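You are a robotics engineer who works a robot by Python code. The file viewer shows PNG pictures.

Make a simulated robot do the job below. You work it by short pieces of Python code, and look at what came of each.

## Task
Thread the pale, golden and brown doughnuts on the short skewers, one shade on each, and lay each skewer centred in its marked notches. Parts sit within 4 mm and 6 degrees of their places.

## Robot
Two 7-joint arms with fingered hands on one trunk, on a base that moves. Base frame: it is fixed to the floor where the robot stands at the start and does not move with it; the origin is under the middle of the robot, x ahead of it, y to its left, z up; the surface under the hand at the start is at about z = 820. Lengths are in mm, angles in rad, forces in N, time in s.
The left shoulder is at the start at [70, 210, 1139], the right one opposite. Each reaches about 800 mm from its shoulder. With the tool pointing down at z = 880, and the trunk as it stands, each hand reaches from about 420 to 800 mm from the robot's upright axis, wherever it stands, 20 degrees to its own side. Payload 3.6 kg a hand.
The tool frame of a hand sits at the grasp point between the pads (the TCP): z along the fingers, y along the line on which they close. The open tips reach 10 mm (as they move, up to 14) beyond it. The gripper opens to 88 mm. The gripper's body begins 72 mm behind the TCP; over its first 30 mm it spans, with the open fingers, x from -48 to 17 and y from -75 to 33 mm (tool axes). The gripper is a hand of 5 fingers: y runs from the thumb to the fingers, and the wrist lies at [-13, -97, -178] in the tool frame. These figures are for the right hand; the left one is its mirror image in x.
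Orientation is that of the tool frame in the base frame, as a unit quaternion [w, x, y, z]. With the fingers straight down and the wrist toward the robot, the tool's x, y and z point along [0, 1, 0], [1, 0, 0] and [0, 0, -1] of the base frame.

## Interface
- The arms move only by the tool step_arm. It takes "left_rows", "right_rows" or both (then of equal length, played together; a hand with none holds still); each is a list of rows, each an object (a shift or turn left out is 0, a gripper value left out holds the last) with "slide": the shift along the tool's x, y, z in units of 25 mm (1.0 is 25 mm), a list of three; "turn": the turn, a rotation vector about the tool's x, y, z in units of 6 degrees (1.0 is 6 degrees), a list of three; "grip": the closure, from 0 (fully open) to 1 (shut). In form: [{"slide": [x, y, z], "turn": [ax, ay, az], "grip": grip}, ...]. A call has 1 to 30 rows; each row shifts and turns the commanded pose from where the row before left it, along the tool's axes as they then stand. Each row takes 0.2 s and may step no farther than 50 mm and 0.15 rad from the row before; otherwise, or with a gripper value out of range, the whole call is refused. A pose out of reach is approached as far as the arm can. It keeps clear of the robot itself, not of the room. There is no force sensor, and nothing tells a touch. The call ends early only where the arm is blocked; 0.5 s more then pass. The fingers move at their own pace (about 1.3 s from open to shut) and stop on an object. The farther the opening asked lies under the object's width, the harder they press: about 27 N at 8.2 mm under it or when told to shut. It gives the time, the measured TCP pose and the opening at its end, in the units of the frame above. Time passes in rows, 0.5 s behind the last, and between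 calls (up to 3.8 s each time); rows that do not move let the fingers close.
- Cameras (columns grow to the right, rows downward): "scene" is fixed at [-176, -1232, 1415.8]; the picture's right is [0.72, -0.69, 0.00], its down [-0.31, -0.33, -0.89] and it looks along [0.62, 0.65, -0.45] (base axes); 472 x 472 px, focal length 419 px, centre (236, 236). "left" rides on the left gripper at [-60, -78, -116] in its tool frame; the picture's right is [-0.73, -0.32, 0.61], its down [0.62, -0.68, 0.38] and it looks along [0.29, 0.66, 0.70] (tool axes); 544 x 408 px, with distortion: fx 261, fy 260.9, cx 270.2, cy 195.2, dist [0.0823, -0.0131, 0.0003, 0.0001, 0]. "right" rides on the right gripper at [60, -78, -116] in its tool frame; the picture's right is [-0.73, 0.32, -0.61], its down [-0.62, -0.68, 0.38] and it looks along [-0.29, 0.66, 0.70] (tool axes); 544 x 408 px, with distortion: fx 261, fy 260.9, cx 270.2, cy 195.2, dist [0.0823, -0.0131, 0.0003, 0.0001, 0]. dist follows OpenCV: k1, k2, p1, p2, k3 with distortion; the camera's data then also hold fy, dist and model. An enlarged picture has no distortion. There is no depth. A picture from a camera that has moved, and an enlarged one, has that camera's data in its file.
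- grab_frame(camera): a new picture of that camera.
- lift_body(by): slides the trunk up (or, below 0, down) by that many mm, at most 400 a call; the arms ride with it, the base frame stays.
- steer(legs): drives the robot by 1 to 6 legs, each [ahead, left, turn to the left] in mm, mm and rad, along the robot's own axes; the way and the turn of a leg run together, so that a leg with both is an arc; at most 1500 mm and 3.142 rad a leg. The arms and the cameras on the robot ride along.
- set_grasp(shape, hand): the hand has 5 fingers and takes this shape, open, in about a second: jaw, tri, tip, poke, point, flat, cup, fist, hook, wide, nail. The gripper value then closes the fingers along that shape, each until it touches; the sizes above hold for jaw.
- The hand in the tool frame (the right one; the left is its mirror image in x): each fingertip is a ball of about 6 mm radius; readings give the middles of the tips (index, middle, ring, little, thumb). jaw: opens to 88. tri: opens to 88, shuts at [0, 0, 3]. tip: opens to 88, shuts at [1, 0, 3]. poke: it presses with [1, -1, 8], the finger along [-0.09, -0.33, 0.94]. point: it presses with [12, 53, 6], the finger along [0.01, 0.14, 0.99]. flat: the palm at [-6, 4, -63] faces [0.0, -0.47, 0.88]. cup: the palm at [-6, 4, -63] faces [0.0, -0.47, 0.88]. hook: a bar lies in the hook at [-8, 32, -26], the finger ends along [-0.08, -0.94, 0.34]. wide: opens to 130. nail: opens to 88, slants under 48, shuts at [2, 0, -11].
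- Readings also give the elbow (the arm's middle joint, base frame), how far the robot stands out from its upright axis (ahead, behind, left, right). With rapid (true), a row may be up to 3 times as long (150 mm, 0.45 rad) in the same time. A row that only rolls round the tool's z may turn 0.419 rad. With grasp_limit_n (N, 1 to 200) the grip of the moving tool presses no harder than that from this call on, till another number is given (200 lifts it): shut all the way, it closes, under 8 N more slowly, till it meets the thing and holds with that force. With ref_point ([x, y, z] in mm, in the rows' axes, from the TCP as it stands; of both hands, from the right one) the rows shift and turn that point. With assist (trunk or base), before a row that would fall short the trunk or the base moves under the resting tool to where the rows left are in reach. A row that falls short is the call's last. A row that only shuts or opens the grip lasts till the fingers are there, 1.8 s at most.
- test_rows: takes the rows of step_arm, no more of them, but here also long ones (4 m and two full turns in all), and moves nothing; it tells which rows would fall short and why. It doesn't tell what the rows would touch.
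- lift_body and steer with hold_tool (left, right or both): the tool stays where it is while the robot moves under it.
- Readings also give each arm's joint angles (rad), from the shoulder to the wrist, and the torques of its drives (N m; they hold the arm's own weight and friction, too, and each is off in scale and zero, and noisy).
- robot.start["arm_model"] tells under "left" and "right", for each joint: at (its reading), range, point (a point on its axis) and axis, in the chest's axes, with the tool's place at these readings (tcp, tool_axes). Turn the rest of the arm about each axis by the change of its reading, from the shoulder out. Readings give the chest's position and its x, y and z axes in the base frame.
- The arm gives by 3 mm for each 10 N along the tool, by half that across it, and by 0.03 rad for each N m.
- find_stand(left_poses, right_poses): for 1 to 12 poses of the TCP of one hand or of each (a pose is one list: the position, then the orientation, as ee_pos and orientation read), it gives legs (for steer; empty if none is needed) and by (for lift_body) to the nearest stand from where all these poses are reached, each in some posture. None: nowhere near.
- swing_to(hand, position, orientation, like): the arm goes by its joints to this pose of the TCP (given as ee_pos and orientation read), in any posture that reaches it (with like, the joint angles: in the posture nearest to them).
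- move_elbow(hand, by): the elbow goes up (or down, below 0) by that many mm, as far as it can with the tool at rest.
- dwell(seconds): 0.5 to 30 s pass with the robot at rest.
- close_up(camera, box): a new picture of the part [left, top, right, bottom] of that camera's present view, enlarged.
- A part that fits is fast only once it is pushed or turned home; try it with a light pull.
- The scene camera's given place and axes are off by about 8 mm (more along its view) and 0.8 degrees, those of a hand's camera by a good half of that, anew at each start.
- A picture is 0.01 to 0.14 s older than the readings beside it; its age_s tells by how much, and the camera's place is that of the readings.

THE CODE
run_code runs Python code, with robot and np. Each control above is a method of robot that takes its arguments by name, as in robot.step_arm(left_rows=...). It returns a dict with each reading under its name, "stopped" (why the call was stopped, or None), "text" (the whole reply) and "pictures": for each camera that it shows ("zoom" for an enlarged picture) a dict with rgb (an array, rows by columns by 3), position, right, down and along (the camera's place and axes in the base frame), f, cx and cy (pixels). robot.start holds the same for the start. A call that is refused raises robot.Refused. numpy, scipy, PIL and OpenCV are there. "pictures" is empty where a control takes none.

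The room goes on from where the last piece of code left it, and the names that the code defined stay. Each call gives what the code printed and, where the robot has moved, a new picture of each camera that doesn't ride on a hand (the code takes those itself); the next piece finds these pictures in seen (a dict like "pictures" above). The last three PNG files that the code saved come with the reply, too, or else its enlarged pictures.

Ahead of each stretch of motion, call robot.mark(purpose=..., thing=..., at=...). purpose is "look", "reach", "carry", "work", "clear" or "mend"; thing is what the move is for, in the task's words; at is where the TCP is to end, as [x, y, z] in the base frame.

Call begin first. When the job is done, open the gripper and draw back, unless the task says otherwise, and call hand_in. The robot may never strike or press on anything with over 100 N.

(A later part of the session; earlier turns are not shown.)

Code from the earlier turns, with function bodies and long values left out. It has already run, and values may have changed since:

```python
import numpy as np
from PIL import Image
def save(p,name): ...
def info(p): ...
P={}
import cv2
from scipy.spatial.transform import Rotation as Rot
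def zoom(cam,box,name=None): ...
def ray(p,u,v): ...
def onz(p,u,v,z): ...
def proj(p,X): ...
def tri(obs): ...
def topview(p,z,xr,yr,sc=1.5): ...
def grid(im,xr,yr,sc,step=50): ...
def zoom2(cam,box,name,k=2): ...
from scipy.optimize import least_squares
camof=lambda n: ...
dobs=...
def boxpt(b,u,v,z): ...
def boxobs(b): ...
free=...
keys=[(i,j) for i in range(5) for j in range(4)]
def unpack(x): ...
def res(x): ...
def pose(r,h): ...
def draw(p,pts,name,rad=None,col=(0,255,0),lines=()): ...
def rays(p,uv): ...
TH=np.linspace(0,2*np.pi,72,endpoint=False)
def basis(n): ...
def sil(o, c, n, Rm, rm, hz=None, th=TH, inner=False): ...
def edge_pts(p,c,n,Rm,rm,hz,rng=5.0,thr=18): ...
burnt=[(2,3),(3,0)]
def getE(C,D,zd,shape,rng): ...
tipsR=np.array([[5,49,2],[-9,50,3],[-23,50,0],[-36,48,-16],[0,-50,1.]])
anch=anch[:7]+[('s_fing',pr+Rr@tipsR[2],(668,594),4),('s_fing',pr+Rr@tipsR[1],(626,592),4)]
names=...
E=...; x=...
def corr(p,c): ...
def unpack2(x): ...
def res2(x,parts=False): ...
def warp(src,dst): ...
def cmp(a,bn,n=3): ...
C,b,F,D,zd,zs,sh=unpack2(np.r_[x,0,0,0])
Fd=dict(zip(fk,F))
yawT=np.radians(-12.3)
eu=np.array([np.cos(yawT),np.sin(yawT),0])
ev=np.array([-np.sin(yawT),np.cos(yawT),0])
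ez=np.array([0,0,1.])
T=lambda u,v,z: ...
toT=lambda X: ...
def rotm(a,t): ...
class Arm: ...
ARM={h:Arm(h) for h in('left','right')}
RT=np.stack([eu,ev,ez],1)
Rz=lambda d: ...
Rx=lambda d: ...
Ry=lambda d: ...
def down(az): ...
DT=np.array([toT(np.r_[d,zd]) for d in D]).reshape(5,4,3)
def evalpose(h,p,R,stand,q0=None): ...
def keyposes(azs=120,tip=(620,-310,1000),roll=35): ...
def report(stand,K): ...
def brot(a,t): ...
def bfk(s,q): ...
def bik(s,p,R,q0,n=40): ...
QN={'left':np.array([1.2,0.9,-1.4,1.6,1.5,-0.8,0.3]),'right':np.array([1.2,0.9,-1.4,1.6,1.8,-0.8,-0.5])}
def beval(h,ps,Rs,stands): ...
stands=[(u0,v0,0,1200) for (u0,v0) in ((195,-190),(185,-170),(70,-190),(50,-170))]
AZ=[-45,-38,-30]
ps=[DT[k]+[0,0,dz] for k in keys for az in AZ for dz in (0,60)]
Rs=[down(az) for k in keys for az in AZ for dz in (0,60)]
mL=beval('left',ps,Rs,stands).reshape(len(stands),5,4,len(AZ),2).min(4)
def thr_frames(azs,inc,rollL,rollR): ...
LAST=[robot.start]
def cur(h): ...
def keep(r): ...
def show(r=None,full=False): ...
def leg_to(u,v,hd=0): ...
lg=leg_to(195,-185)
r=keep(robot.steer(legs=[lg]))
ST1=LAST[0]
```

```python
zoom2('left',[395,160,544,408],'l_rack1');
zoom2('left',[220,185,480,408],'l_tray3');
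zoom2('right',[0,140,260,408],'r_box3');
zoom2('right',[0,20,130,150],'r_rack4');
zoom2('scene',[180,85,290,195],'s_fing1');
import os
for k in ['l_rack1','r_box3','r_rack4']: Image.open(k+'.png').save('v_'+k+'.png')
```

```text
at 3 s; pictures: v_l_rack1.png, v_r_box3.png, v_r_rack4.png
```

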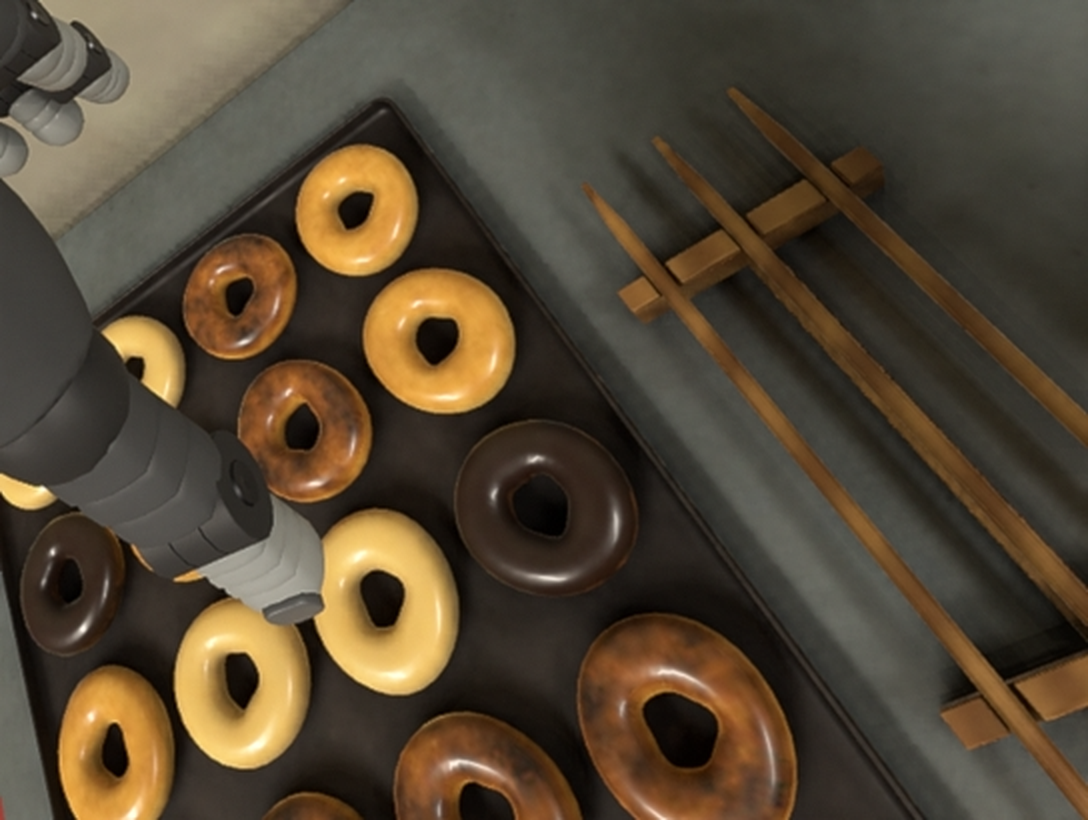

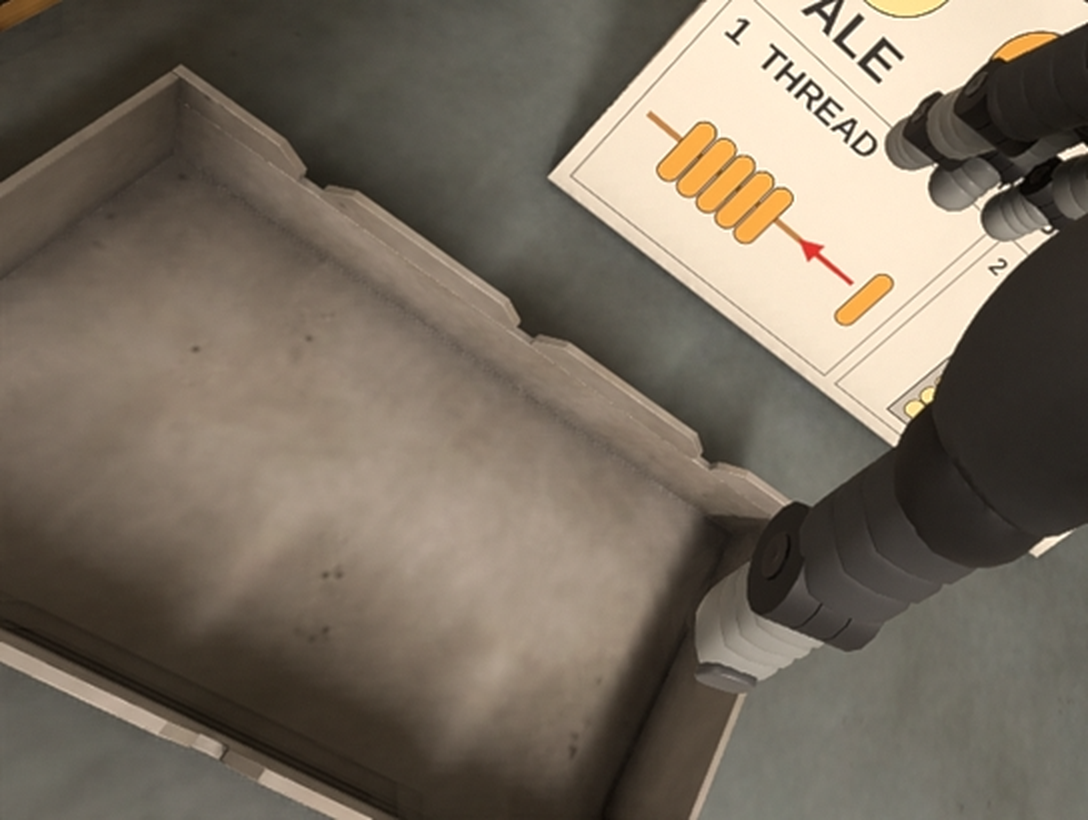

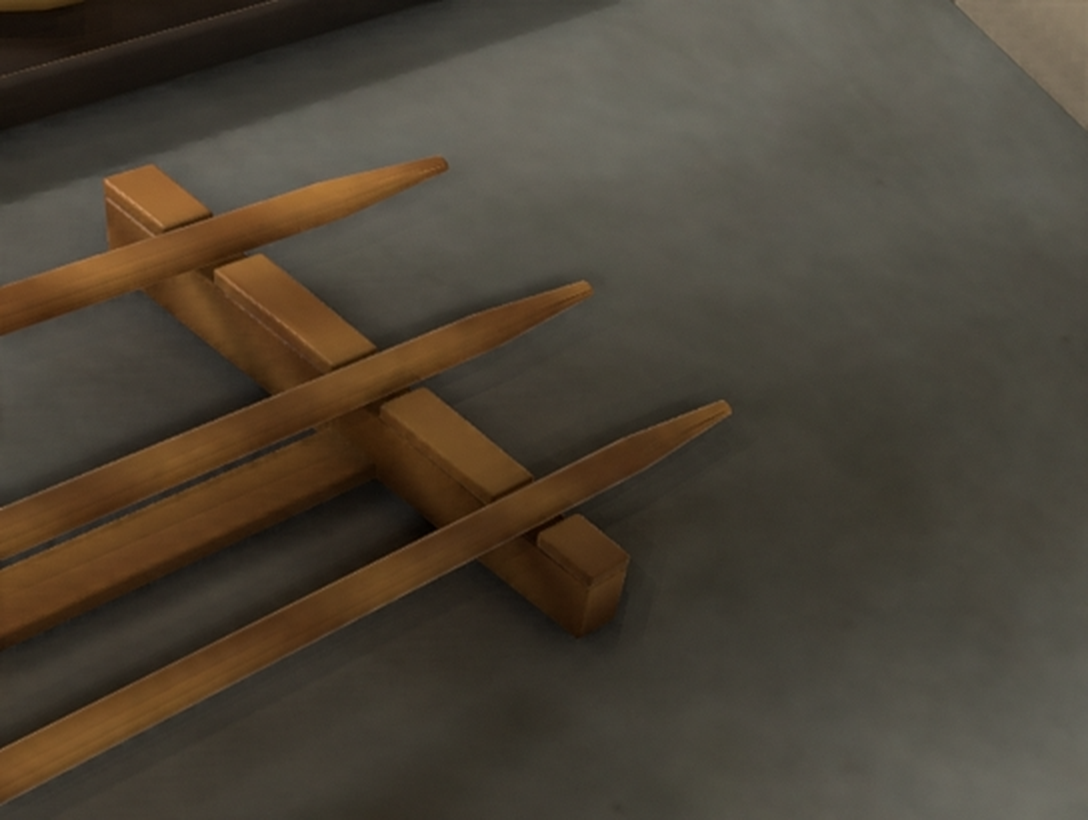

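View /workdir/runs/start0/s_fing1.png

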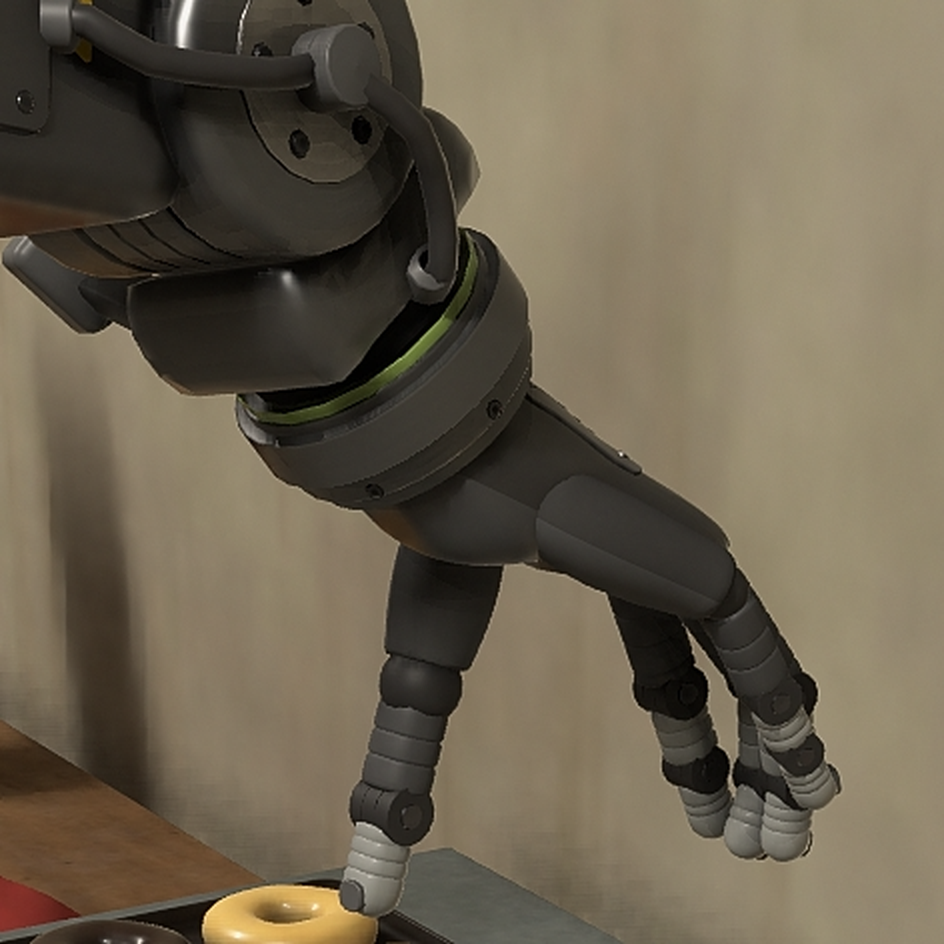

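```python
for k,p in P.items():
    if not p.get('fixed'):
        dlt=1.0 if p['rgb'].shape[0]>600 else 0.5
        p['cx']-=dlt; p['cy']-=dlt; p['fixed']=True
def zoom2(cam,box,name,k=2,sv=True):
    p=zoom(cam,box); q=dict(p); im=Image.fromarray(np.asarray(p['rgb']).astype(np.uint8)); im=im.resize((im.width*k,im.height*k),Image.LANCZOS)
    q['rgb']=np.asarray(im); q['f']=p['f']*k; q['cx']=p['cx']*k-0.5; q['cy']=p['cy']*k-0.5; q['fixed']=True; q['rd']=LAST[0]
    P[name]=q
    if sv: im.save(name+'.png')
    return q
def grab(cam,name,sv=True):
    p=dict(robot.grab_frame(camera=cam)['pictures'][cam]); p['cx']-=.5; p['cy']-=.5; p['fixed']=True; p['rd']=LAST[0]; P[name]=p
    if sv: save(p,name+'.png')
    return p
free['s1f']+=[('l_rack1',587,187),('r_rack4',444,163)]
free['s2f']+=[('l_rack1',657,141),('r_rack4',588,288)]
free['s3f']+=[('l_rack1',732,91),('r_rack4',728,407)]
free['bar1']=[('r_rack2',680,72),('l_rack1',618,292),('r_rack4',155,165),('s_rack3',541,256)]
free['bar2']=[('r_rack4',629,557),('s_rack3',783,433),('l_rack1',862,146)]
free['signbl']=[('r_box3',548,177),('s_box3',603,317)]
fk=list(free)
def boxobs2(b):
    W,L,H,Hn,t,pi,sl,mo=b[4:12]; w=W/2; l=L/2
    return [o for o in boxobs(b) if o[1] not in[(780,138),(161,353)]]+[('r_box3',(181,65),(w,-l,H)),('r_box3',(283,141),(w,-pi-mo,H)),('r_box3',(358,189),(w,-pi+mo,H)),('r_box3',(510,298),(w,-mo,H)),('r_box3',(570,342),(w,mo,H)),('r_box3',(697,434),(w,pi-mo,H)),('r_box3',(748,469),(w,pi+mo,H))]
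pr1,Rr1=pose(ST1,'right')
anch+=[('s_fing1',pr1+Rr1@tipsR[4],(377,889),5),('s_fing1',pr1+Rr1@tipsR[2],(786,837),5),('s_fing1',pr1+Rr1@tipsR[1],(747,835),5)]
imgs=['s_tray2','l_tray1','l_tray2','r_tray2','l_rack1']
names=names+['l_rack1','r_box3','r_rack4','s_fing1','s_rack3']
def mkres(FS,ST):
    def unpack(x):
        n=30+3*len(fk)
        return dict(scene=np.r_[x[0:6],x[n+45]],left=np.r_[x[6:12],x[n+46]],right=np.r_[x[12:18],x[n+47]]),x[18:30],x[30:n].reshape(-1,3),x[n:n+40].reshape(-1,2),x[n+40],x[n+41],x[n+42:n+45],x[n+48:].reshape(-1,6)
    stn={'l_rack1':2,'r_box3':3,'r_rack4':3}
    def res(x,parts=False):
        C,b,F,D,zd,zs,sh,dS=unpack(x); r={}
        Q={}
        for n in names:
            c=C[camof(n)].copy()
            if n[0]!='s' and n not in('rack0',) and 'fing' not in n: c[:6]+=dS[stn.get(n,0 if n[0]=='l' else 1)]
            Q[n]=corr(P[n],c)
        r['edge']=np.concatenate([((proj(Q[n],sil(Q[n]['position'],np.r_[D[ki],zd],[0,0,1],sh[0]-sh[1],sh[1],sh[2],th))-e)*nr).sum(1)/6 for n,ki,e,nr,th in E])
        r['cen']=np.concatenate([(proj(Q[n],[*D[keys.index(k)],zd])[0]-uv)/8 for n,o in dobs.items() for k,uv in o.items()])
        r['box']=np.concatenate([(proj(Q[n],boxpt(b,*pt))[0]-uv)/2 for n,uv,pt in boxobs2(b)])
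        r['free']=np.concatenate([(proj(Q[n],X)[0]-(u,v))/2 for k,X in zip(fk,F) for n,u,v in free[k]])
        r['z']=np.array([(X[2]-(zs if k[0] in 'sb' else b[3]))/0.7 for k,X in zip(fk,F) if k!='signbl'])
        r['anch']=np.concatenate([(proj(Q[n],X)[0]-uv)/s for n,X,uv,s in anch])
        r['prior']=np.r_[C['scene']/[.8,.8,.8,8,8,14,FS],C['left']/[.5,.5,.5,4,4,6,FS],C['right']/[.5,.5,.5,4,4,6,FS],(b[3]-820)/10,(dS/(ST*np.array([.1,.1,.1,.5,.5,.5]))).ravel()]
        return r if parts else np.concatenate(list(r.values()))
    return unpack,res
print(camof('rack0'))
```

```text
right
at 3 s; pictures: none, as the robot has not moved
```

```python
camof=lambda n:'scene' if n=='rack0' else {'s':'scene','l':'left','r':'right'}[n[0]]
F0=np.array([Fd[k] if k in Fd else onz(corr(P[free[k][0][0]],C[camof(free[k][0][0])]),*free[k][0][1:],849 if k[0]=='b' else 826) for k in fk])
xx=np.r_[x[:30],F0.ravel(),D.ravel(),zd,zs,sh,0,0,0,np.zeros(24)]
def getE(C,D,zd,shape,rng,imgs=imgs):
    E=[]
    for n in imgs:
        q=corr(P[n],C[camof(n)])
        for ki,k in enumerate(keys):
            if k in burnt: continue
            if n=='l_rack1' and k in[(4,0),(4,1),(3,1)]: continue
            c=np.r_[D[ki],zd]
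            if (c-q['position'])@q['along']<50: continue
            e,nr,ok=edge_pts(q,c,[0,0,1],*shape,rng=rng)
            if ok.sum()>30: E.append((n,ki,e[ok],nr[ok],TH[ok]))
    return E
E=[e for e in E]
for FS,ST in ((0.01,1),(0.01,1),(2,1)):
    unp,rs=mkres(FS,ST)
    s3=least_squares(rs,xx,x_scale='jac',max_nfev=25,loss='soft_l1'); xx=s3.x
    C,b,F,D,zd,zs,sh,dS=unp(xx); Fd=dict(zip(fk,F)); rp=rs(xx,True)
    print('---',FS,s3.cost);print(C);print('box',b,np.degrees(b[2]));print({k:toT(v) for k,v in Fd.items()});print(zd,zs,sh);print(dS)
    print({k:(round(float(np.sqrt(np.mean(v**2))),2),round(float(np.abs(v).max()),2)) for k,v in rp.items()})
    if FS<1: XB=xx.copy()
    E=getE(C,D,zd,(sh[0]-sh[1],sh[1],sh[2]),3)
```

```text
--- 0.01 182.700282548084
{'scene': array([ 0.93,  0.73,  0.04,  4.91, -1.2 , -4.12, -0.  ]), 'left': array([ 0.14, -0.06,  0.02,  0.94, -0.02, -5.15, -0.  ]), 'right': array([-0.2 ,  0.25, -0.05, -1.86, -2.83,  1.11, -0.  ])}
box [ 395.24 -651.55   -0.23  822.12  166.71  328.94   76.38   56.98    3.12  104.7     5.1    16.02] -13.082861163315918
{'s1n': array([ 490.1 , -238.19,  847.44]), 's2n': array([ 489.4 , -278.07,  847.29]), 's1f': array([ 788.44, -247.5 ,  847.31]), 's2f': array([ 787.5 , -287.1 ,  847.34]), 's3f': array([ 786.6 , -327.2 ,  847.22]), 's3n': array([ 488.25, -318.13,  847.35]), 'tabFL': array([1008.73,  245.45,  822.  ]), 'bar1': array([ 735.36, -226.53,  847.66]), 'bar2': array([ 732.  , -345.38,  847.2 ]), 'signbl': array([ 708.68, -519.01,  825.45])}
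837.2074813953753 847.3487088827196 [40.03 17.67 13.47]
[[ 0.07  0.08 -0.03  0.14 -0.25 -0.14]
 [ 0.06  0.02  0.03 -0.07 -0.29 -0.11]
 [-0.04 -0.1   0.04 -0.21  0.15  0.05]
 [-0.08 -0.02 -0.03 -0.09  0.32  0.01]]
{'edge': (0.42, 1.17), 'cen': (0.37, 1.46), 'box': (0.74, 3.65), 'free': (0.37, 1.08), 'z': (0.19, 0.44), 'anch': (0.75, 1.84), 'prior': (0.46, 1.17)}
--- 0.01 164.4046250852148
{'scene': array([ 0.94,  0.7 ,  0.03,  5.37, -1.15, -3.55, -0.  ]), 'left': array([ 0.02, -0.08, -0.01,  0.97, -0.5 , -5.78, -0.  ]), 'right': array([-0.18,  0.24, -0.07, -1.8 , -2.75,  1.19, -0.  ])}
box [ 395.27 -651.49   -0.23  822.24  166.59  328.78   76.34   56.96    3.11  104.65    5.1    16.02] -13.057792136307262
{'s1n': array([ 489.99, -238.31,  847.61]), 's2n': array([ 489.31, -278.16,  847.46]), 's1f': array([ 788.03, -247.48,  847.49]), 's2f': array([ 787.12, -287.05,  847.53]), 's3f': array([ 786.26, -327.13,  847.4 ]), 's3n': array([ 488.17, -318.19,  847.53]), 'tabFL': array([1008.21,  245.99,  822.09]), 'bar1': array([ 734.96, -226.58,  847.86]), 'bar2': array([ 731.69, -345.39,  847.4 ]), 'signbl': array([ 708.55, -518.88,  825.61])}
837.3573938612992 847.5316384367392 [40.02 16.61 13.03]
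[[ 0.09  0.07 -0.01  0.15 -0.24 -0.06]
 [ 0.05  0.02  0.03 -0.05 -0.25 -0.12]
 [-0.06 -0.1   0.02 -0.25  0.13 -0.04]
 [-0.07 -0.03 -0.03 -0.12  0.3   0.01]]
{'edge': (0.39, 1.32), 'cen': (0.35, 1.34), 'box': (0.74, 3.62), 'free': (0.38, 1.07), 'z': (0.2, 0.47), 'anch': (0.76, 1.85), 'prior': (0.47, 1.17)}
--- 2 159.33912891624348
{'scene': array([ 0.95,  0.69,  0.03,  5.52, -0.89, -1.02, -0.28]), 'left': array([-0.08, -0.24, -0.03,  1.44, -0.82, -3.31, -0.94]), 'right': array([-0.17,  0.22, -0.08, -1.72, -2.71,  1.4 , -0.11])}
box [ 395.29 -651.45   -0.23  822.23  166.61  328.82   76.29   56.91    3.09  104.67    5.09   16.02] -13.045063383013298
{'s1n': array([ 489.87, -238.13,  847.54]), 's2n': array([ 489.21, -278.01,  847.38]), 's1f': array([ 788.09, -247.14,  847.42]), 's2f': array([ 787.16, -286.76,  847.47]), 's3f': array([ 786.33, -326.86,  847.34]), 's3n': array([ 488.08, -318.07,  847.46]), 'tabFL': array([1009.48,  248.08,  822.08]), 'bar1': array([ 734.98, -226.27,  847.8 ]), 'bar2': array([ 731.81, -345.15,  847.29]), 'signbl': array([ 708.68, -518.78,  825.46])}
837.2363860735329 847.4596369103137 [40.02 15.93 12.86]
[[ 0.05  0.06 -0.02  0.15 -0.29 -0.08]
 [ 0.06  0.01  0.03 -0.05 -0.26 -0.16]
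 [-0.03 -0.1   0.03 -0.24  0.1   0.02]
 [-0.08 -0.02 -0.03 -0.11  0.29  0.05]]
{'edge': (0.38, 1.23), 'cen': (0.35, 1.33), 'box': (0.73, 3.59), 'free': (0.39, 1.17), 'z': (0.21, 0.49), 'anch': (0.72, 1.81), 'prior': (0.44, 1.19)}
at 3 s; pictures: none, as the robot has not moved
```

```python
unp,rs=mkres(0.01,1); C,b,F,D,zd,zs,sh,dS=unp(XB); Fd=dict(zip(fk,F))
DT=np.array([toT(np.r_[d,zd]) for d in D]).reshape(5,4,3); print(DT[...,:2].reshape(5,8))
robot.mark(purpose='reach',thing='pale doughnut',at=T(*DT[4,1]).tolist())
r=keep(robot.set_grasp(shape='tri',hand='left')); show(full=True)
cc=lambda n:corr(P[n],C[camof(n)])
for nm,obs in [('FR corner',[(cc('l_tray1'),747,11),(cc('l_rack1'),383,98),(cc('s_tray2'),914,491)]),('FL corner',[(cc('l_tray1'),76,497),(cc('s_tray2'),622,327)]),('NL corner',[(cc('l_tray2'),293,784),(cc('s_tray2'),17,452)]),('NR',[(cc('r_tray2'),295,806),(cc('s_tray2'),226,681)])]:
    X,e=tri(obs); print(nm,toT(X),np.round(e,1))
def topT(p,z,ur,vr,sc=1.8):
    us=np.arange(ur[1],ur[0],-1/sc); vs=np.arange(vr[1],vr[0],-1/sc)
    U,V=np.meshgrid(us,vs,indexing='ij'); pts=U.reshape(-1,1)*eu+V.reshape(-1,1)*ev+z*ez
    uv=proj(p,pts).reshape(U.shape+(2,)).astype(np.float32); uv[((pts-p['position'])@p['along']).reshape(U.shape)<20]=-10
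    im=cv2.remap(np.asarray(p['rgb']).astype(np.uint8),uv[...,0],uv[...,1],cv2.INTER_CUBIC)
    return grid((255*(im/255.)**0.6).astype(np.uint8),ur,vr,sc)
Image.fromarray(topT(cc('left0'),836,(400,950),(-230,240))).save('a.png')
grab('left','l_tri');
```

```text
[[ 487.33  143.96  487.6    49.37  487.3   -43.72  487.66 -137.32]
 [ 581.22  143.16  581.21   49.66  581.33  -43.65  581.44 -137.35]
 [ 674.43  144.58  674.99   50.2   674.62  -43.85  675.81 -136.36]
 [ 766.91  142.42  767.43   50.1   768.44  -43.37  768.58 -137.48]
 [ 860.16  143.08  861.17   50.14  862.57  -43.3   862.5  -137.29]]
t 4.3 stopped None base [150.1, -225.4, -0.204] chest [149.7, -224.9, 1204.9]
  left T [ 665.08 -179.85 1198.3 ] open 86.2 elbowT [ 495.  117. 1386.] q [2.241, 0.391, -1.74, 1.888, 1.543, -1.412, 1.499]
    tips [[-7.2, 49.0, 2.3], [6.9, 50.5, 2.1], [21.6, -5.4, -41.9], [30.3, -7.5, -46.2], [0.5, -49.7, 1.1]] tq [11.94, 0.52, 5.48, -3.29, -0.46, 0.06, -0.06]
  right T [ 538.82 -573.89 1141.  ] open 87.6 elbowT [ 158. -630. 1376.] q [0.682, 2.346, -0.621, 2.351, 1.93, -0.698, 0.339]
    tips [[5.3, 48.7, 2.4], [-8.7, 49.8, 2.6], [-22.5, 50.1, 0.3], [-35.5, 48.2, -16.3], [0.7, -49.6, 1.3]] tq [0.9, 7.43, 4.86, -2.81, -0.13, 0.46, 0.04]
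FR corner [ 913.59 -190.64  836.92] [2.6 1.3 2. ]
FL corner [915.19 201.05 833.01] [2.7 2.7]
NL corner [432.48 195.46 833.91] [0.1 0.1]
NR [ 435.81 -191.32  831.97] [1.1 1.1]
at 4 s; pictures: scene, a.png, l_tri.png
```

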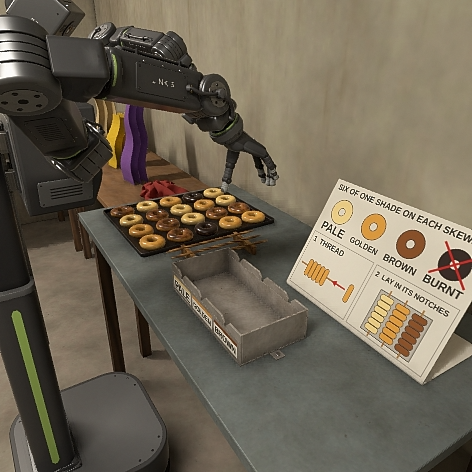

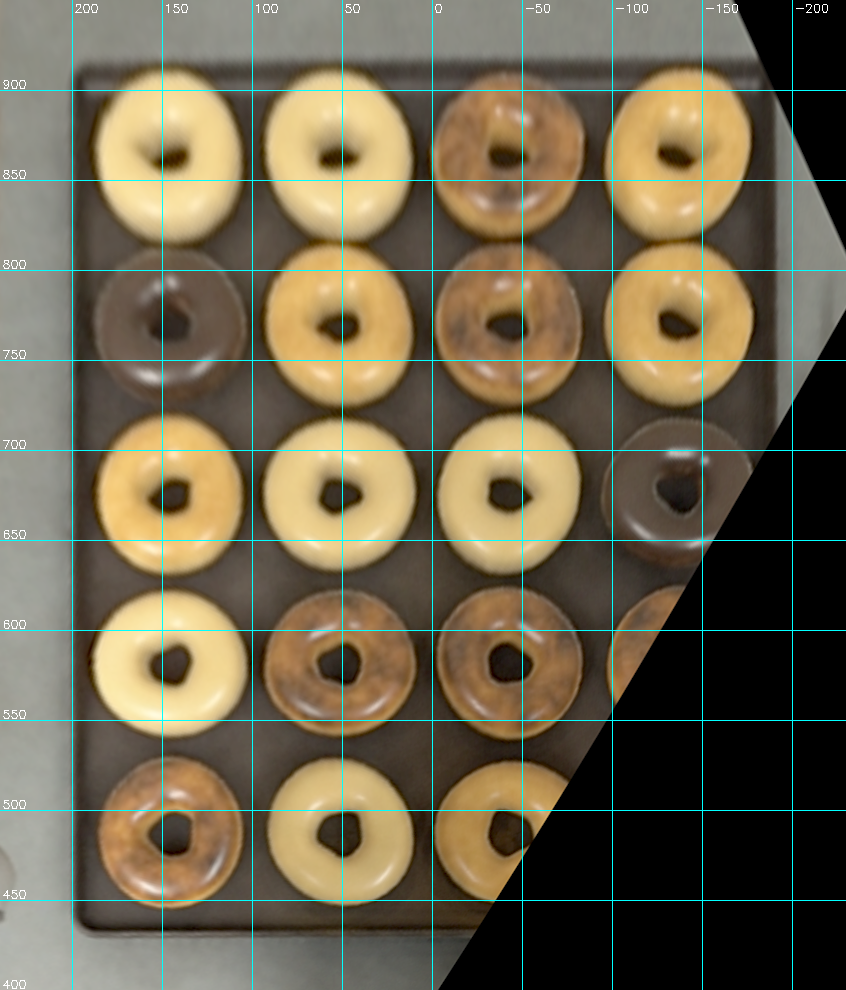

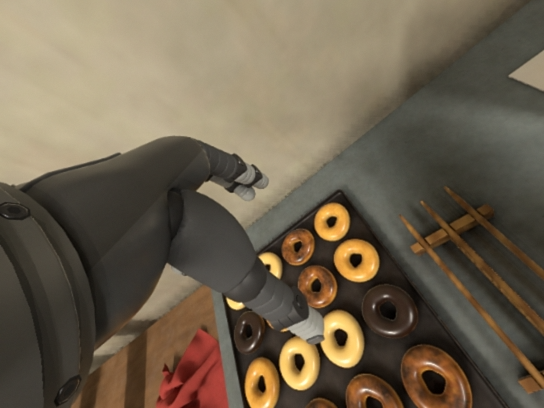

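```python
print(P['left1']['position'],P['l_rack1']['position'],P['l_tri']['position'])
from scipy.spatial.transform import Slerp
def toTR(R): return RT.T@R
def plan(p0,R0,wps,vmax=34,wmax=0.135,smooth=2.2,nrows=None):
    """wps: list of (p,R,opts) in base frame. returns list of poses, one per row, and grips"""
    ps=[np.array(p0,float)];Rs=[R0];ts=[0.];gs=[]
    for w in wps:
        p,R=np.array(w[0],float),w[1]; o=w[2] if len(w)>2 else {}
        dt=max(np.linalg.norm(p-ps[-1])/o.get('v',vmax),Rot.from_matrix(Rs[-1].T@R).magnitude()/o.get('w',wmax),o.get('t',0.05))
        if 'grip' in o: gs.append((ts[-1]+o.get('gat',0)*dt,o['grip']))
        ps.append(p);Rs.append(R);ts.append(ts[-1]+dt)
    ts=np.array(ts); tot=ts[-1]+smooth; n=nrows or int(np.ceil(tot-1e-6)); sc=tot/n
    sl=Slerp(ts,Rot.from_matrix(np.array(Rs))); ps=np.array(ps); out=[];gr=[]
    off=np.linspace(0,smooth,15); wt=np.hanning(17)[1:-1]**0.5; wt/=wt.sum()
    for k in range(1,n+1):
        tt=np.clip(k*sc-off,0,ts[-1])
        p=np.array([np.interp(tt,ts,ps[:,i])@wt for i in range(3)]); R=sl(tt).mean(wt).as_matrix()
        out.append((p,R)); g=None
        for tg,gv in gs:
            if k*sc>=tg+(smooth/2 if tg>0 else 0): g=gv
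        gr.append(g)
    out[-1]=(ps[-1],Rs[-1])
    return out,gr
def torows(p0,R0,poses,gr=None):
    rows=[];p,R=p0,R0
    for i,(p1,R1) in enumerate(poses):
        row={'slide':(R.T@(p1-p)/25).round(5).tolist(),'turn':(np.degrees(Rot.from_matrix(R.T@R1).as_rotvec())/6).round(5).tolist()}
        if gr and gr[i] is not None: row['grip']=float(gr[i])
        rows.append(row);p,R=p1,R1
    return rows
def build(left=None,right=None,**kw):
    W={h:w for h,w in(('left',left),('right',right)) if w}
    n=max(len(plan(*cur(h),w,**kw)[0]) for h,w in W.items())
    return {h+'_rows':torows(*cur(h),*plan(*cur(h),w,nrows=n,**kw)) for h,w in W.items()},W
def test(left=None,right=None,**kw):
    a,W=build(left,right,**kw); print('rows',len(list(a.values())[0])); t=robot.test_rows(**a)['text']; print(t); return t
def go(left=None,right=None,extra={},quiet=False,**kw):
    a,W=build(left,right,**kw)
    t=robot.test_rows(**a)['text']
    if 'every row is in reach' not in t: raise Exception(t)
    r=keep(robot.step_arm(**a,**extra))
    for h,w in W.items():
        p,R=cur(h); print(h,'rows',len(a[h+'_rows']),'err mm(T)',toT(p-w[-1][0]),'deg',np.degrees(Rot.from_matrix(R@w[-1][1].T).as_rotvec())@RT,'open',r[h+'_opening'],'elbow',np.round(toT(np.array(r[h+'_elbow']))),'q',r[h+'_joint angles'])
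    if r['stopped']: raise Exception('stopped: '+str(r['stopped']))
    return r
def WT(p,R,**o): return (RT@np.array(p,float),RT@R,o)
def skewer_grasp(i,s=99):
    f,n=toT(Fd['s%df'%i]),toT(Fd['s%dn'%i]); d=(n-f); d[2]=0; d/=np.linalg.norm(d)
    g=f+s*d; g[2]=zs
    return g,np.stack([d,np.cross(-ez,d),-ez],1)
g3,Rg3=skewer_grasp(3); print(g3,Rg3)
test(left=[WT(DT[4,1]+[-25,0,120],down(-42)),WT(DT[4,1]+[0,0,70],down(-44))],right=[WT(g3+[-15,-15,110],Rz(-8)@Rg3,grip=0.64),WT(g3+[0,0,45],Rg3)])
ps=[DT[4,0]+[0,0,dz] for az in (-44,-40,40,45) for dz in (0,60)]; Rs=[down(az) for az in (-44,-40,40,45) for dz in (0,60)]
print(beval('left',ps,Rs,[(194.6,-188.3,0.6,1205),(194.6,-188.3,0.6,1170)]))
for az in (-44,-40,45): test(left=[WT(DT[4,0]+[0,0,70],down(az)),WT(DT[4,0],down(az))])
```

```text
[ 518.3 -357.2 1316.7] [ 518.3 -357.2 1316.7] [ 520.  -359.  1315.1]
[ 687.3  -324.16  847.53] [[-1.    0.03 -0.  ]
 [ 0.03  1.   -0.  ]
 [ 0.   -0.   -1.  ]]
rows 15
every row is in reach
left fingertips at the last pose, as now bent (base frame): [[872.0, -177.0, 906.0], [884.0, -170.0, 905.0], [864.0, -116.0, 950.0], [872.0, -109.0, 954.0], [823.0, -91.0, 907.0]]
right fingertips at the last pose, as now bent (base frame): [[610.0, -414.0, 891.0], [624.0, -417.0, 890.0], [637.0, -420.0, 893.0], [649.0, -425.0, 909.0], [591.0, -511.0, 893.0]]
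[[-0.26  0.18 -0.02  0.27  0.38  0.32  0.34  0.29]
 [ 0.07  0.27  0.18  0.35  0.34  0.3   0.31  0.27]]
rows 19
every row is in reach
left fingertips at the last pose, as now bent (base frame): [[891.0, -86.0, 836.0], [903.0, -79.0, 835.0], [883.0, -25.0, 880.0], [890.0, -18.0, 884.0], [841.0, 0.0, 837.0]]
rows 19
every row is in reach
left fingertips at the last pose, as now bent (base frame): [[893.0, -85.0, 836.0], [905.0, -77.0, 835.0], [882.0, -24.0, 879.0], [888.0, -17.0, 883.0], [838.0, -3.0, 836.0]]
rows 19
every row is in reach
left fingertips at the last pose, as now bent (base frame): [[914.0, -21.0, 836.0], [907.0, -9.0, 835.0], [852.0, -27.0, 880.0], [845.0, -20.0, 884.0], [827.0, -69.0, 837.0]]
at 4 s; pictures: scene
```

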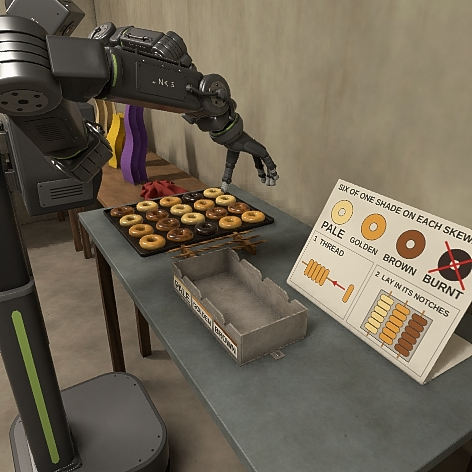

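```python
A=cv2.cvtColor(np.asarray(P['left1']['rgb']).astype(np.uint8),cv2.COLOR_RGB2GRAY).astype(np.float32)[190:400,330:540]; B=cv2.cvtColor(np.asarray(P['l_tri']['rgb']).astype(np.uint8),cv2.COLOR_RGB2GRAY).astype(np.float32)[190:400,330:540]
print(cv2.findTransformECC(A,B,np.eye(2,3,dtype=np.float32),cv2.MOTION_TRANSLATION), proj(P['l_tri'],T(*DT[3,3]))-proj(P['left1'],T(*DT[3,3])))
robot.mark(purpose='reach',thing='skewer and first pale doughnut',at=T(*g3).tolist())
go(left=[WT(DT[4,1]+[-25,0,120],down(-42)),WT(DT[4,1]+[0,0,70],down(-44))],right=[WT(g3+[-15,-15,110],Rz(-8)@Rg3,grip=0.64),WT(g3+[0,0,45],Rg3)])
show(full=True)
grab('left','l2'); grab('right','r2');
```

```text
(0.997869929398502, array([[ 1.  ,  0.  , -0.58],
       [ 0.  ,  1.  ,  0.98]], dtype=float32)) [[-0.38  0.18]]
left rows 15 err mm(T) [-1.78  1.62  1.14] deg [ 0.01 -0.26  0.27] open 86.2 elbow [ 519.  188. 1166.] q [1.422, 0.646, -1.728, 0.969, 2.007, -0.738, -0.663]
right rows 15 err mm(T) [ 0.4  -0.28  3.07] deg [ 0.02 -0.23 -0.23] open 31.7 elbow [ 460. -598. 1076.] q [0.929, 0.801, -1.08, 1.639, 1.63, -1.159, -0.906]
t 9.2 stopped None base [150.1, -225.4, -0.204] chest [150.8, -224.2, 1206.7]
  left T [859.4   51.77 908.5 ] open 86.2 elbowT [ 519.  188. 1166.] q [1.422, 0.646, -1.728, 0.969, 2.007, -0.738, -0.663]
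    tips [[-7.2, 49.0, 2.3], [6.9, 50.5, 2.1], [21.9, -4.9, -46.6], [31.0, -6.6, -51.9], [0.5, -49.7, 1.1]] tq [16.4, 1.05, 5.3, -0.45, 0.16, 0.44, 0.0]
  right T [ 687.7  -324.45  895.6 ] open 31.7 elbowT [ 460. -598. 1076.] q [0.929, 0.801, -1.08, 1.639, 1.63, -1.159, -0.906]
    tips [[4.9, 22.6, 4.3], [-8.7, 21.7, 2.8], [-23.1, 21.9, 0.2], [-36.3, 23.6, -9.8], [-0.4, -22.8, 1.7]] tq [11.67, 3.52, 6.19, 2.59, 0.34, 0.3, 0.07]
at 9 s; pictures: scene, l2.png, r2.png
```

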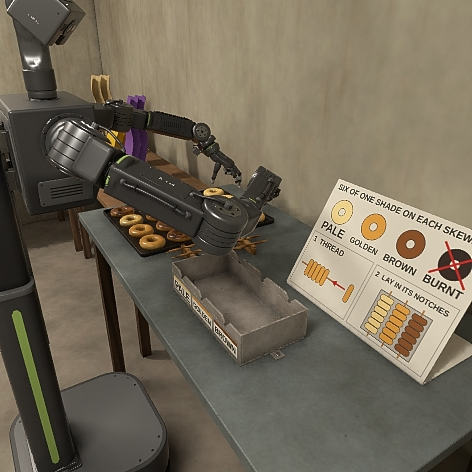

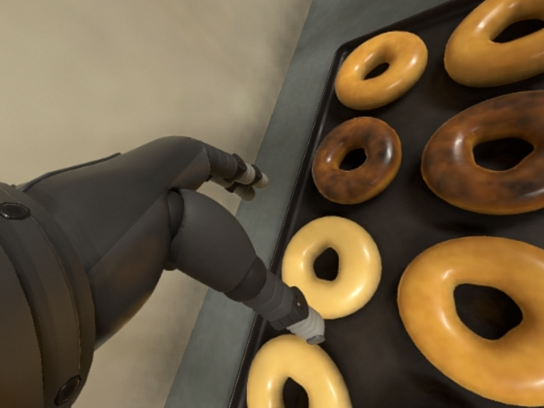

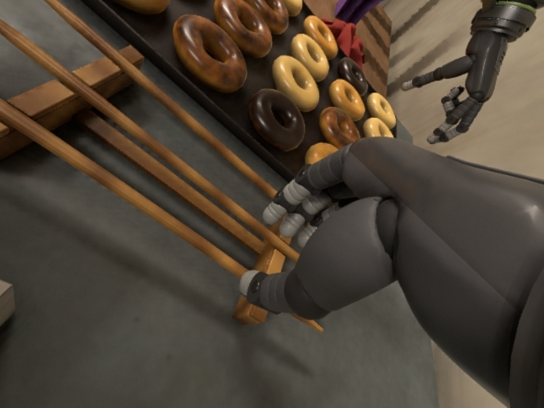

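```python
def skline(f,n,o,r=4):
    d=(n-f)/np.linalg.norm(n-f); w=np.cross(d,o-f); w/=np.linalg.norm(w); t=np.linspace(0,1,30)[:,None]
    return [f+(n-f)*t+r*w,f+(n-f)*t-r*w]
zoom2('right',[0,30,340,345],'r2z',sv=False); q=cc('r2z'); pp,R=cur('right')
L=[l for i in '123' for l in skline(Fd['s%sf'%i],Fd['s%sn'%i],q['position'])]
draw(q,[pp+R@np.array(t) for t in LAST[0]['right_fingertips']]+[Fd['bar1'],Fd['bar2'],Fd['s3f']],'r2z',6,lines=L)
zoom2('left',[220,20,544,408],'l2z',sv=False); q=cc('l2z'); pp,R=cur('left')
L=[sil(q['position'],T(*DT[k]),[0,0,1],sh[0]-sh[1],sh[1],sh[2],np.linspace(0,2*np.pi,73)) for k in [(4,0),(4,1),(4,2),(4,3),(3,1),(3,2),(3,3)]]
draw(q,[pp+R@np.array(t) for t in LAST[0]['left_fingertips']],'l2z',6,lines=L)
```

```text
at 9 s; pictures: r2z.png, l2z.png
```

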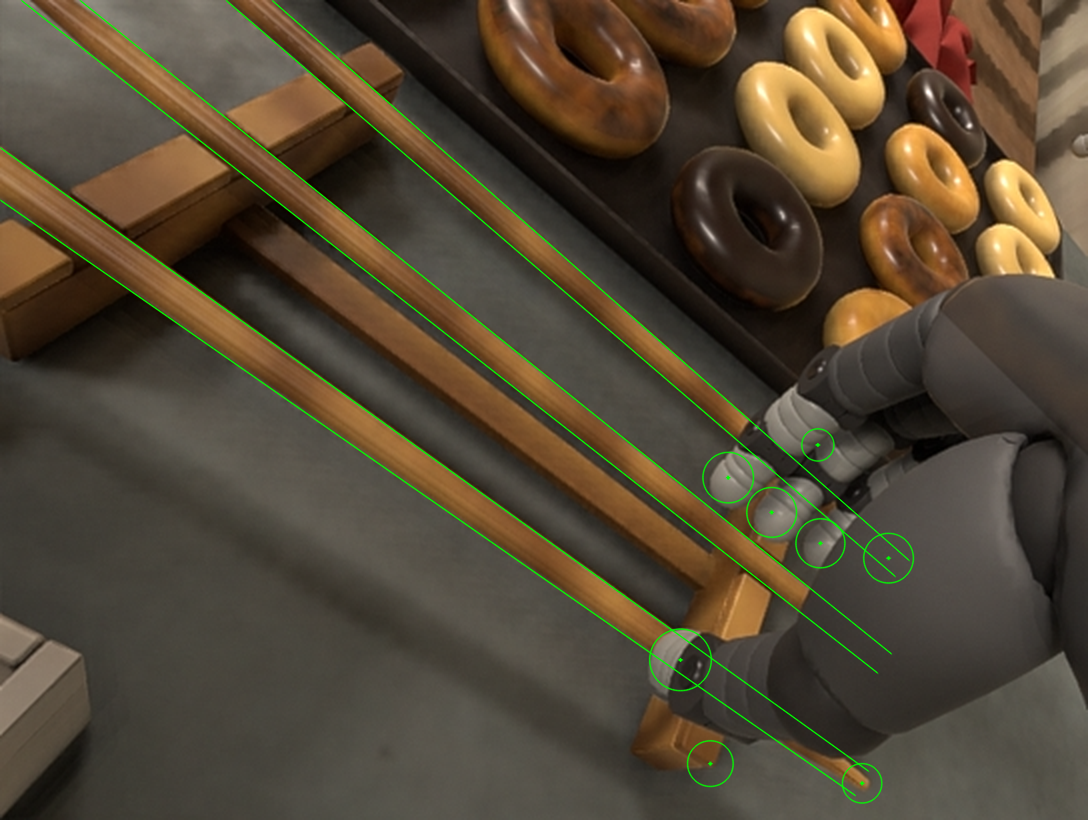

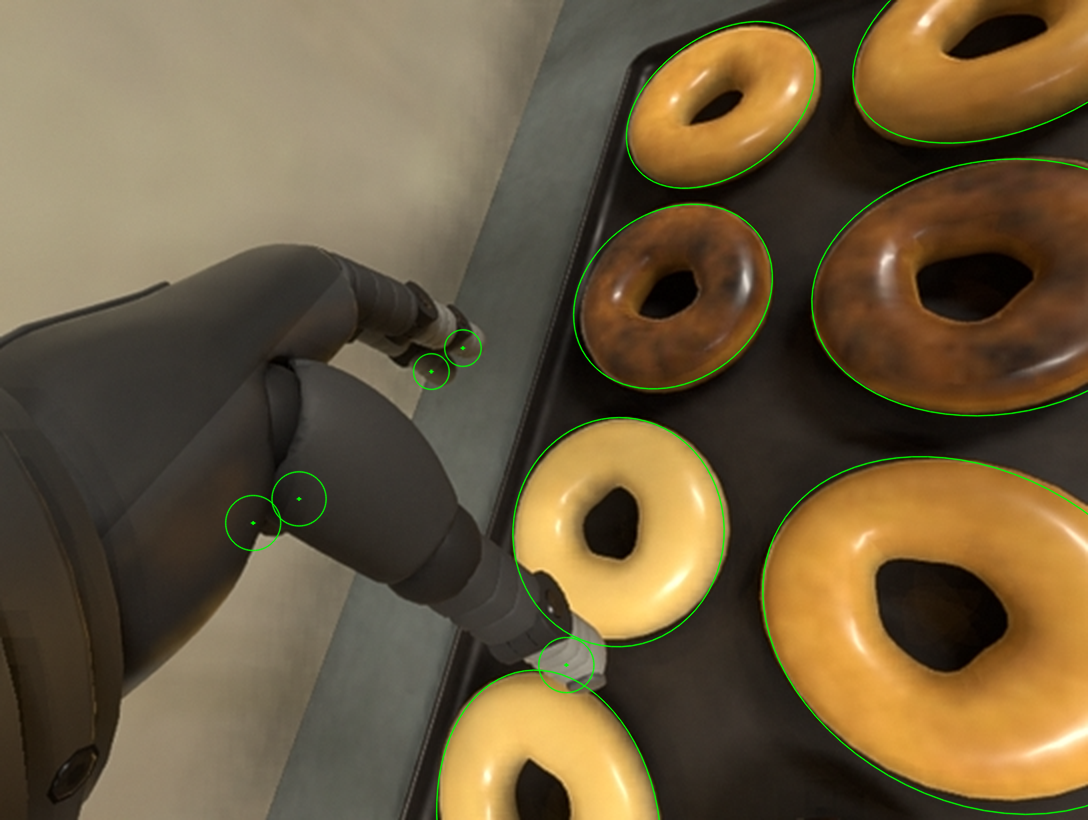

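```python
robot.mark(purpose='reach',thing='skewer',at=T(*g3).tolist())
a,W=build(right=[WT(g3+[0,0,1.0],Rg3,v=14)])
rows=a['right_rows']+[{'slide':[0,0,0]},{'grip':1.0}]
r=keep(robot.step_arm(right_rows=rows)); show(full=True); print(toT(cur('right')[0])-g3)
zoom2('right',[130,110,380,330],'r3z',sv=False); q=cc('r3z'); pp,R=cur('right')
L=[l for i in '123' for l in skline(Fd['s%sf'%i],Fd['s%sn'%i],q['position'])]
draw(q,[pp+R@np.array(t) for t in LAST[0]['right_fingertips']],'r3z',6,lines=L)
grab('right','r3');
```

```text
t 12.7 stopped None base [150.1, -225.4, -0.204] chest [150.9, -224.2, 1206.7]
  left T [859.34  52.06 908.5 ] open 86.2 elbowT [ 519.  188. 1166.] q [1.422, 0.646, -1.728, 0.969, 2.007, -0.738, -0.663]
    tips [[-7.2, 49.0, 2.3], [6.9, 50.5, 2.1], [21.9, -4.9, -46.6], [31.0, -6.6, -51.9], [0.5, -49.7, 1.1]] tq [15.99, 0.52, 5.51, -0.57, 0.23, 0.4, -0.04]
  right T [ 686.73 -323.74  846.1 ] open 0.1 elbowT [ 453. -588. 1061.] q [0.859, 0.757, -1.101, 1.552, 1.602, -1.107, -0.993]
    tips [[4.4, 0.7, 3.7], [-6.9, 1.8, 2.0], [-22.1, -1.5, -2.9], [-34.7, 0.1, -11.7], [-0.9, 0.0, -0.2]] tq [12.14, 3.09, 5.72, 2.6, 0.35, 0.25, 0.09]
[-0.58  0.43 -1.43]
at 13 s; pictures: scene, r3z.png, r3.png
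```

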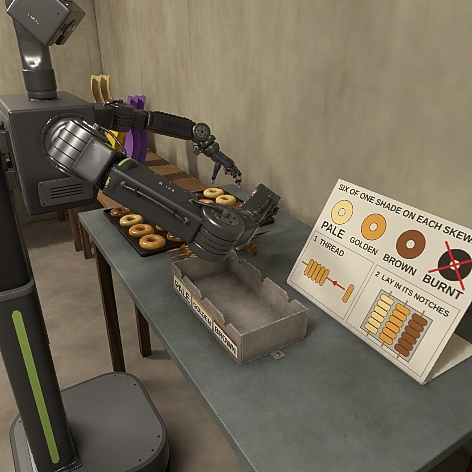

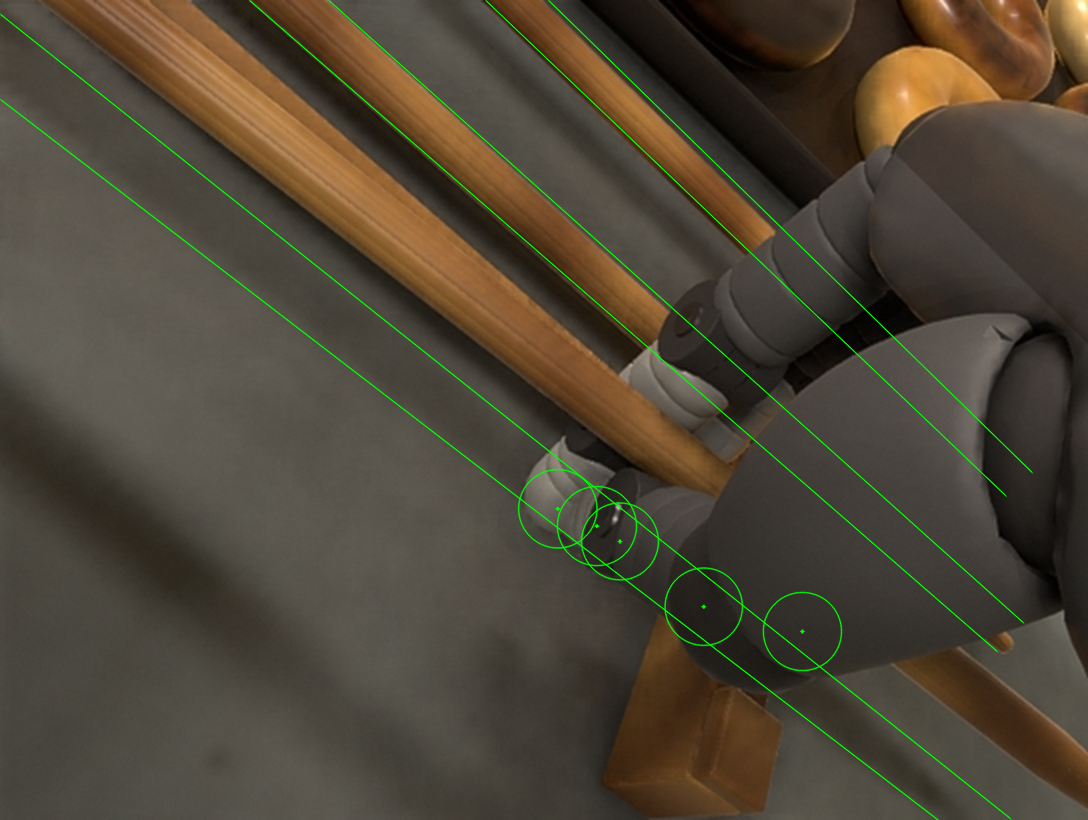

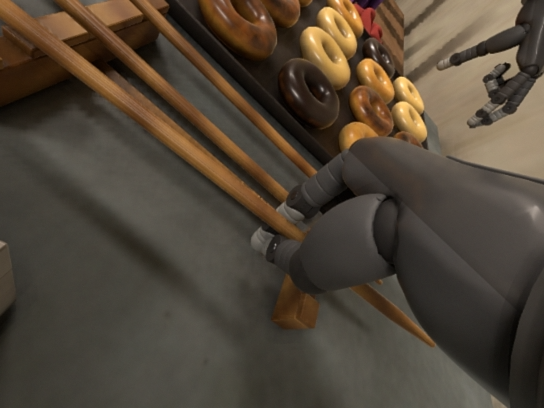

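```python
zoom2('right',[0,0,200,170],'r3a'); zoom2('right',[330,260,460,360],'r3b'); zoom2('scene',[190,195,290,275],'s3a')
```

```text
at 13 s; pictures: r3a.png, r3b.png, s3a.png
```

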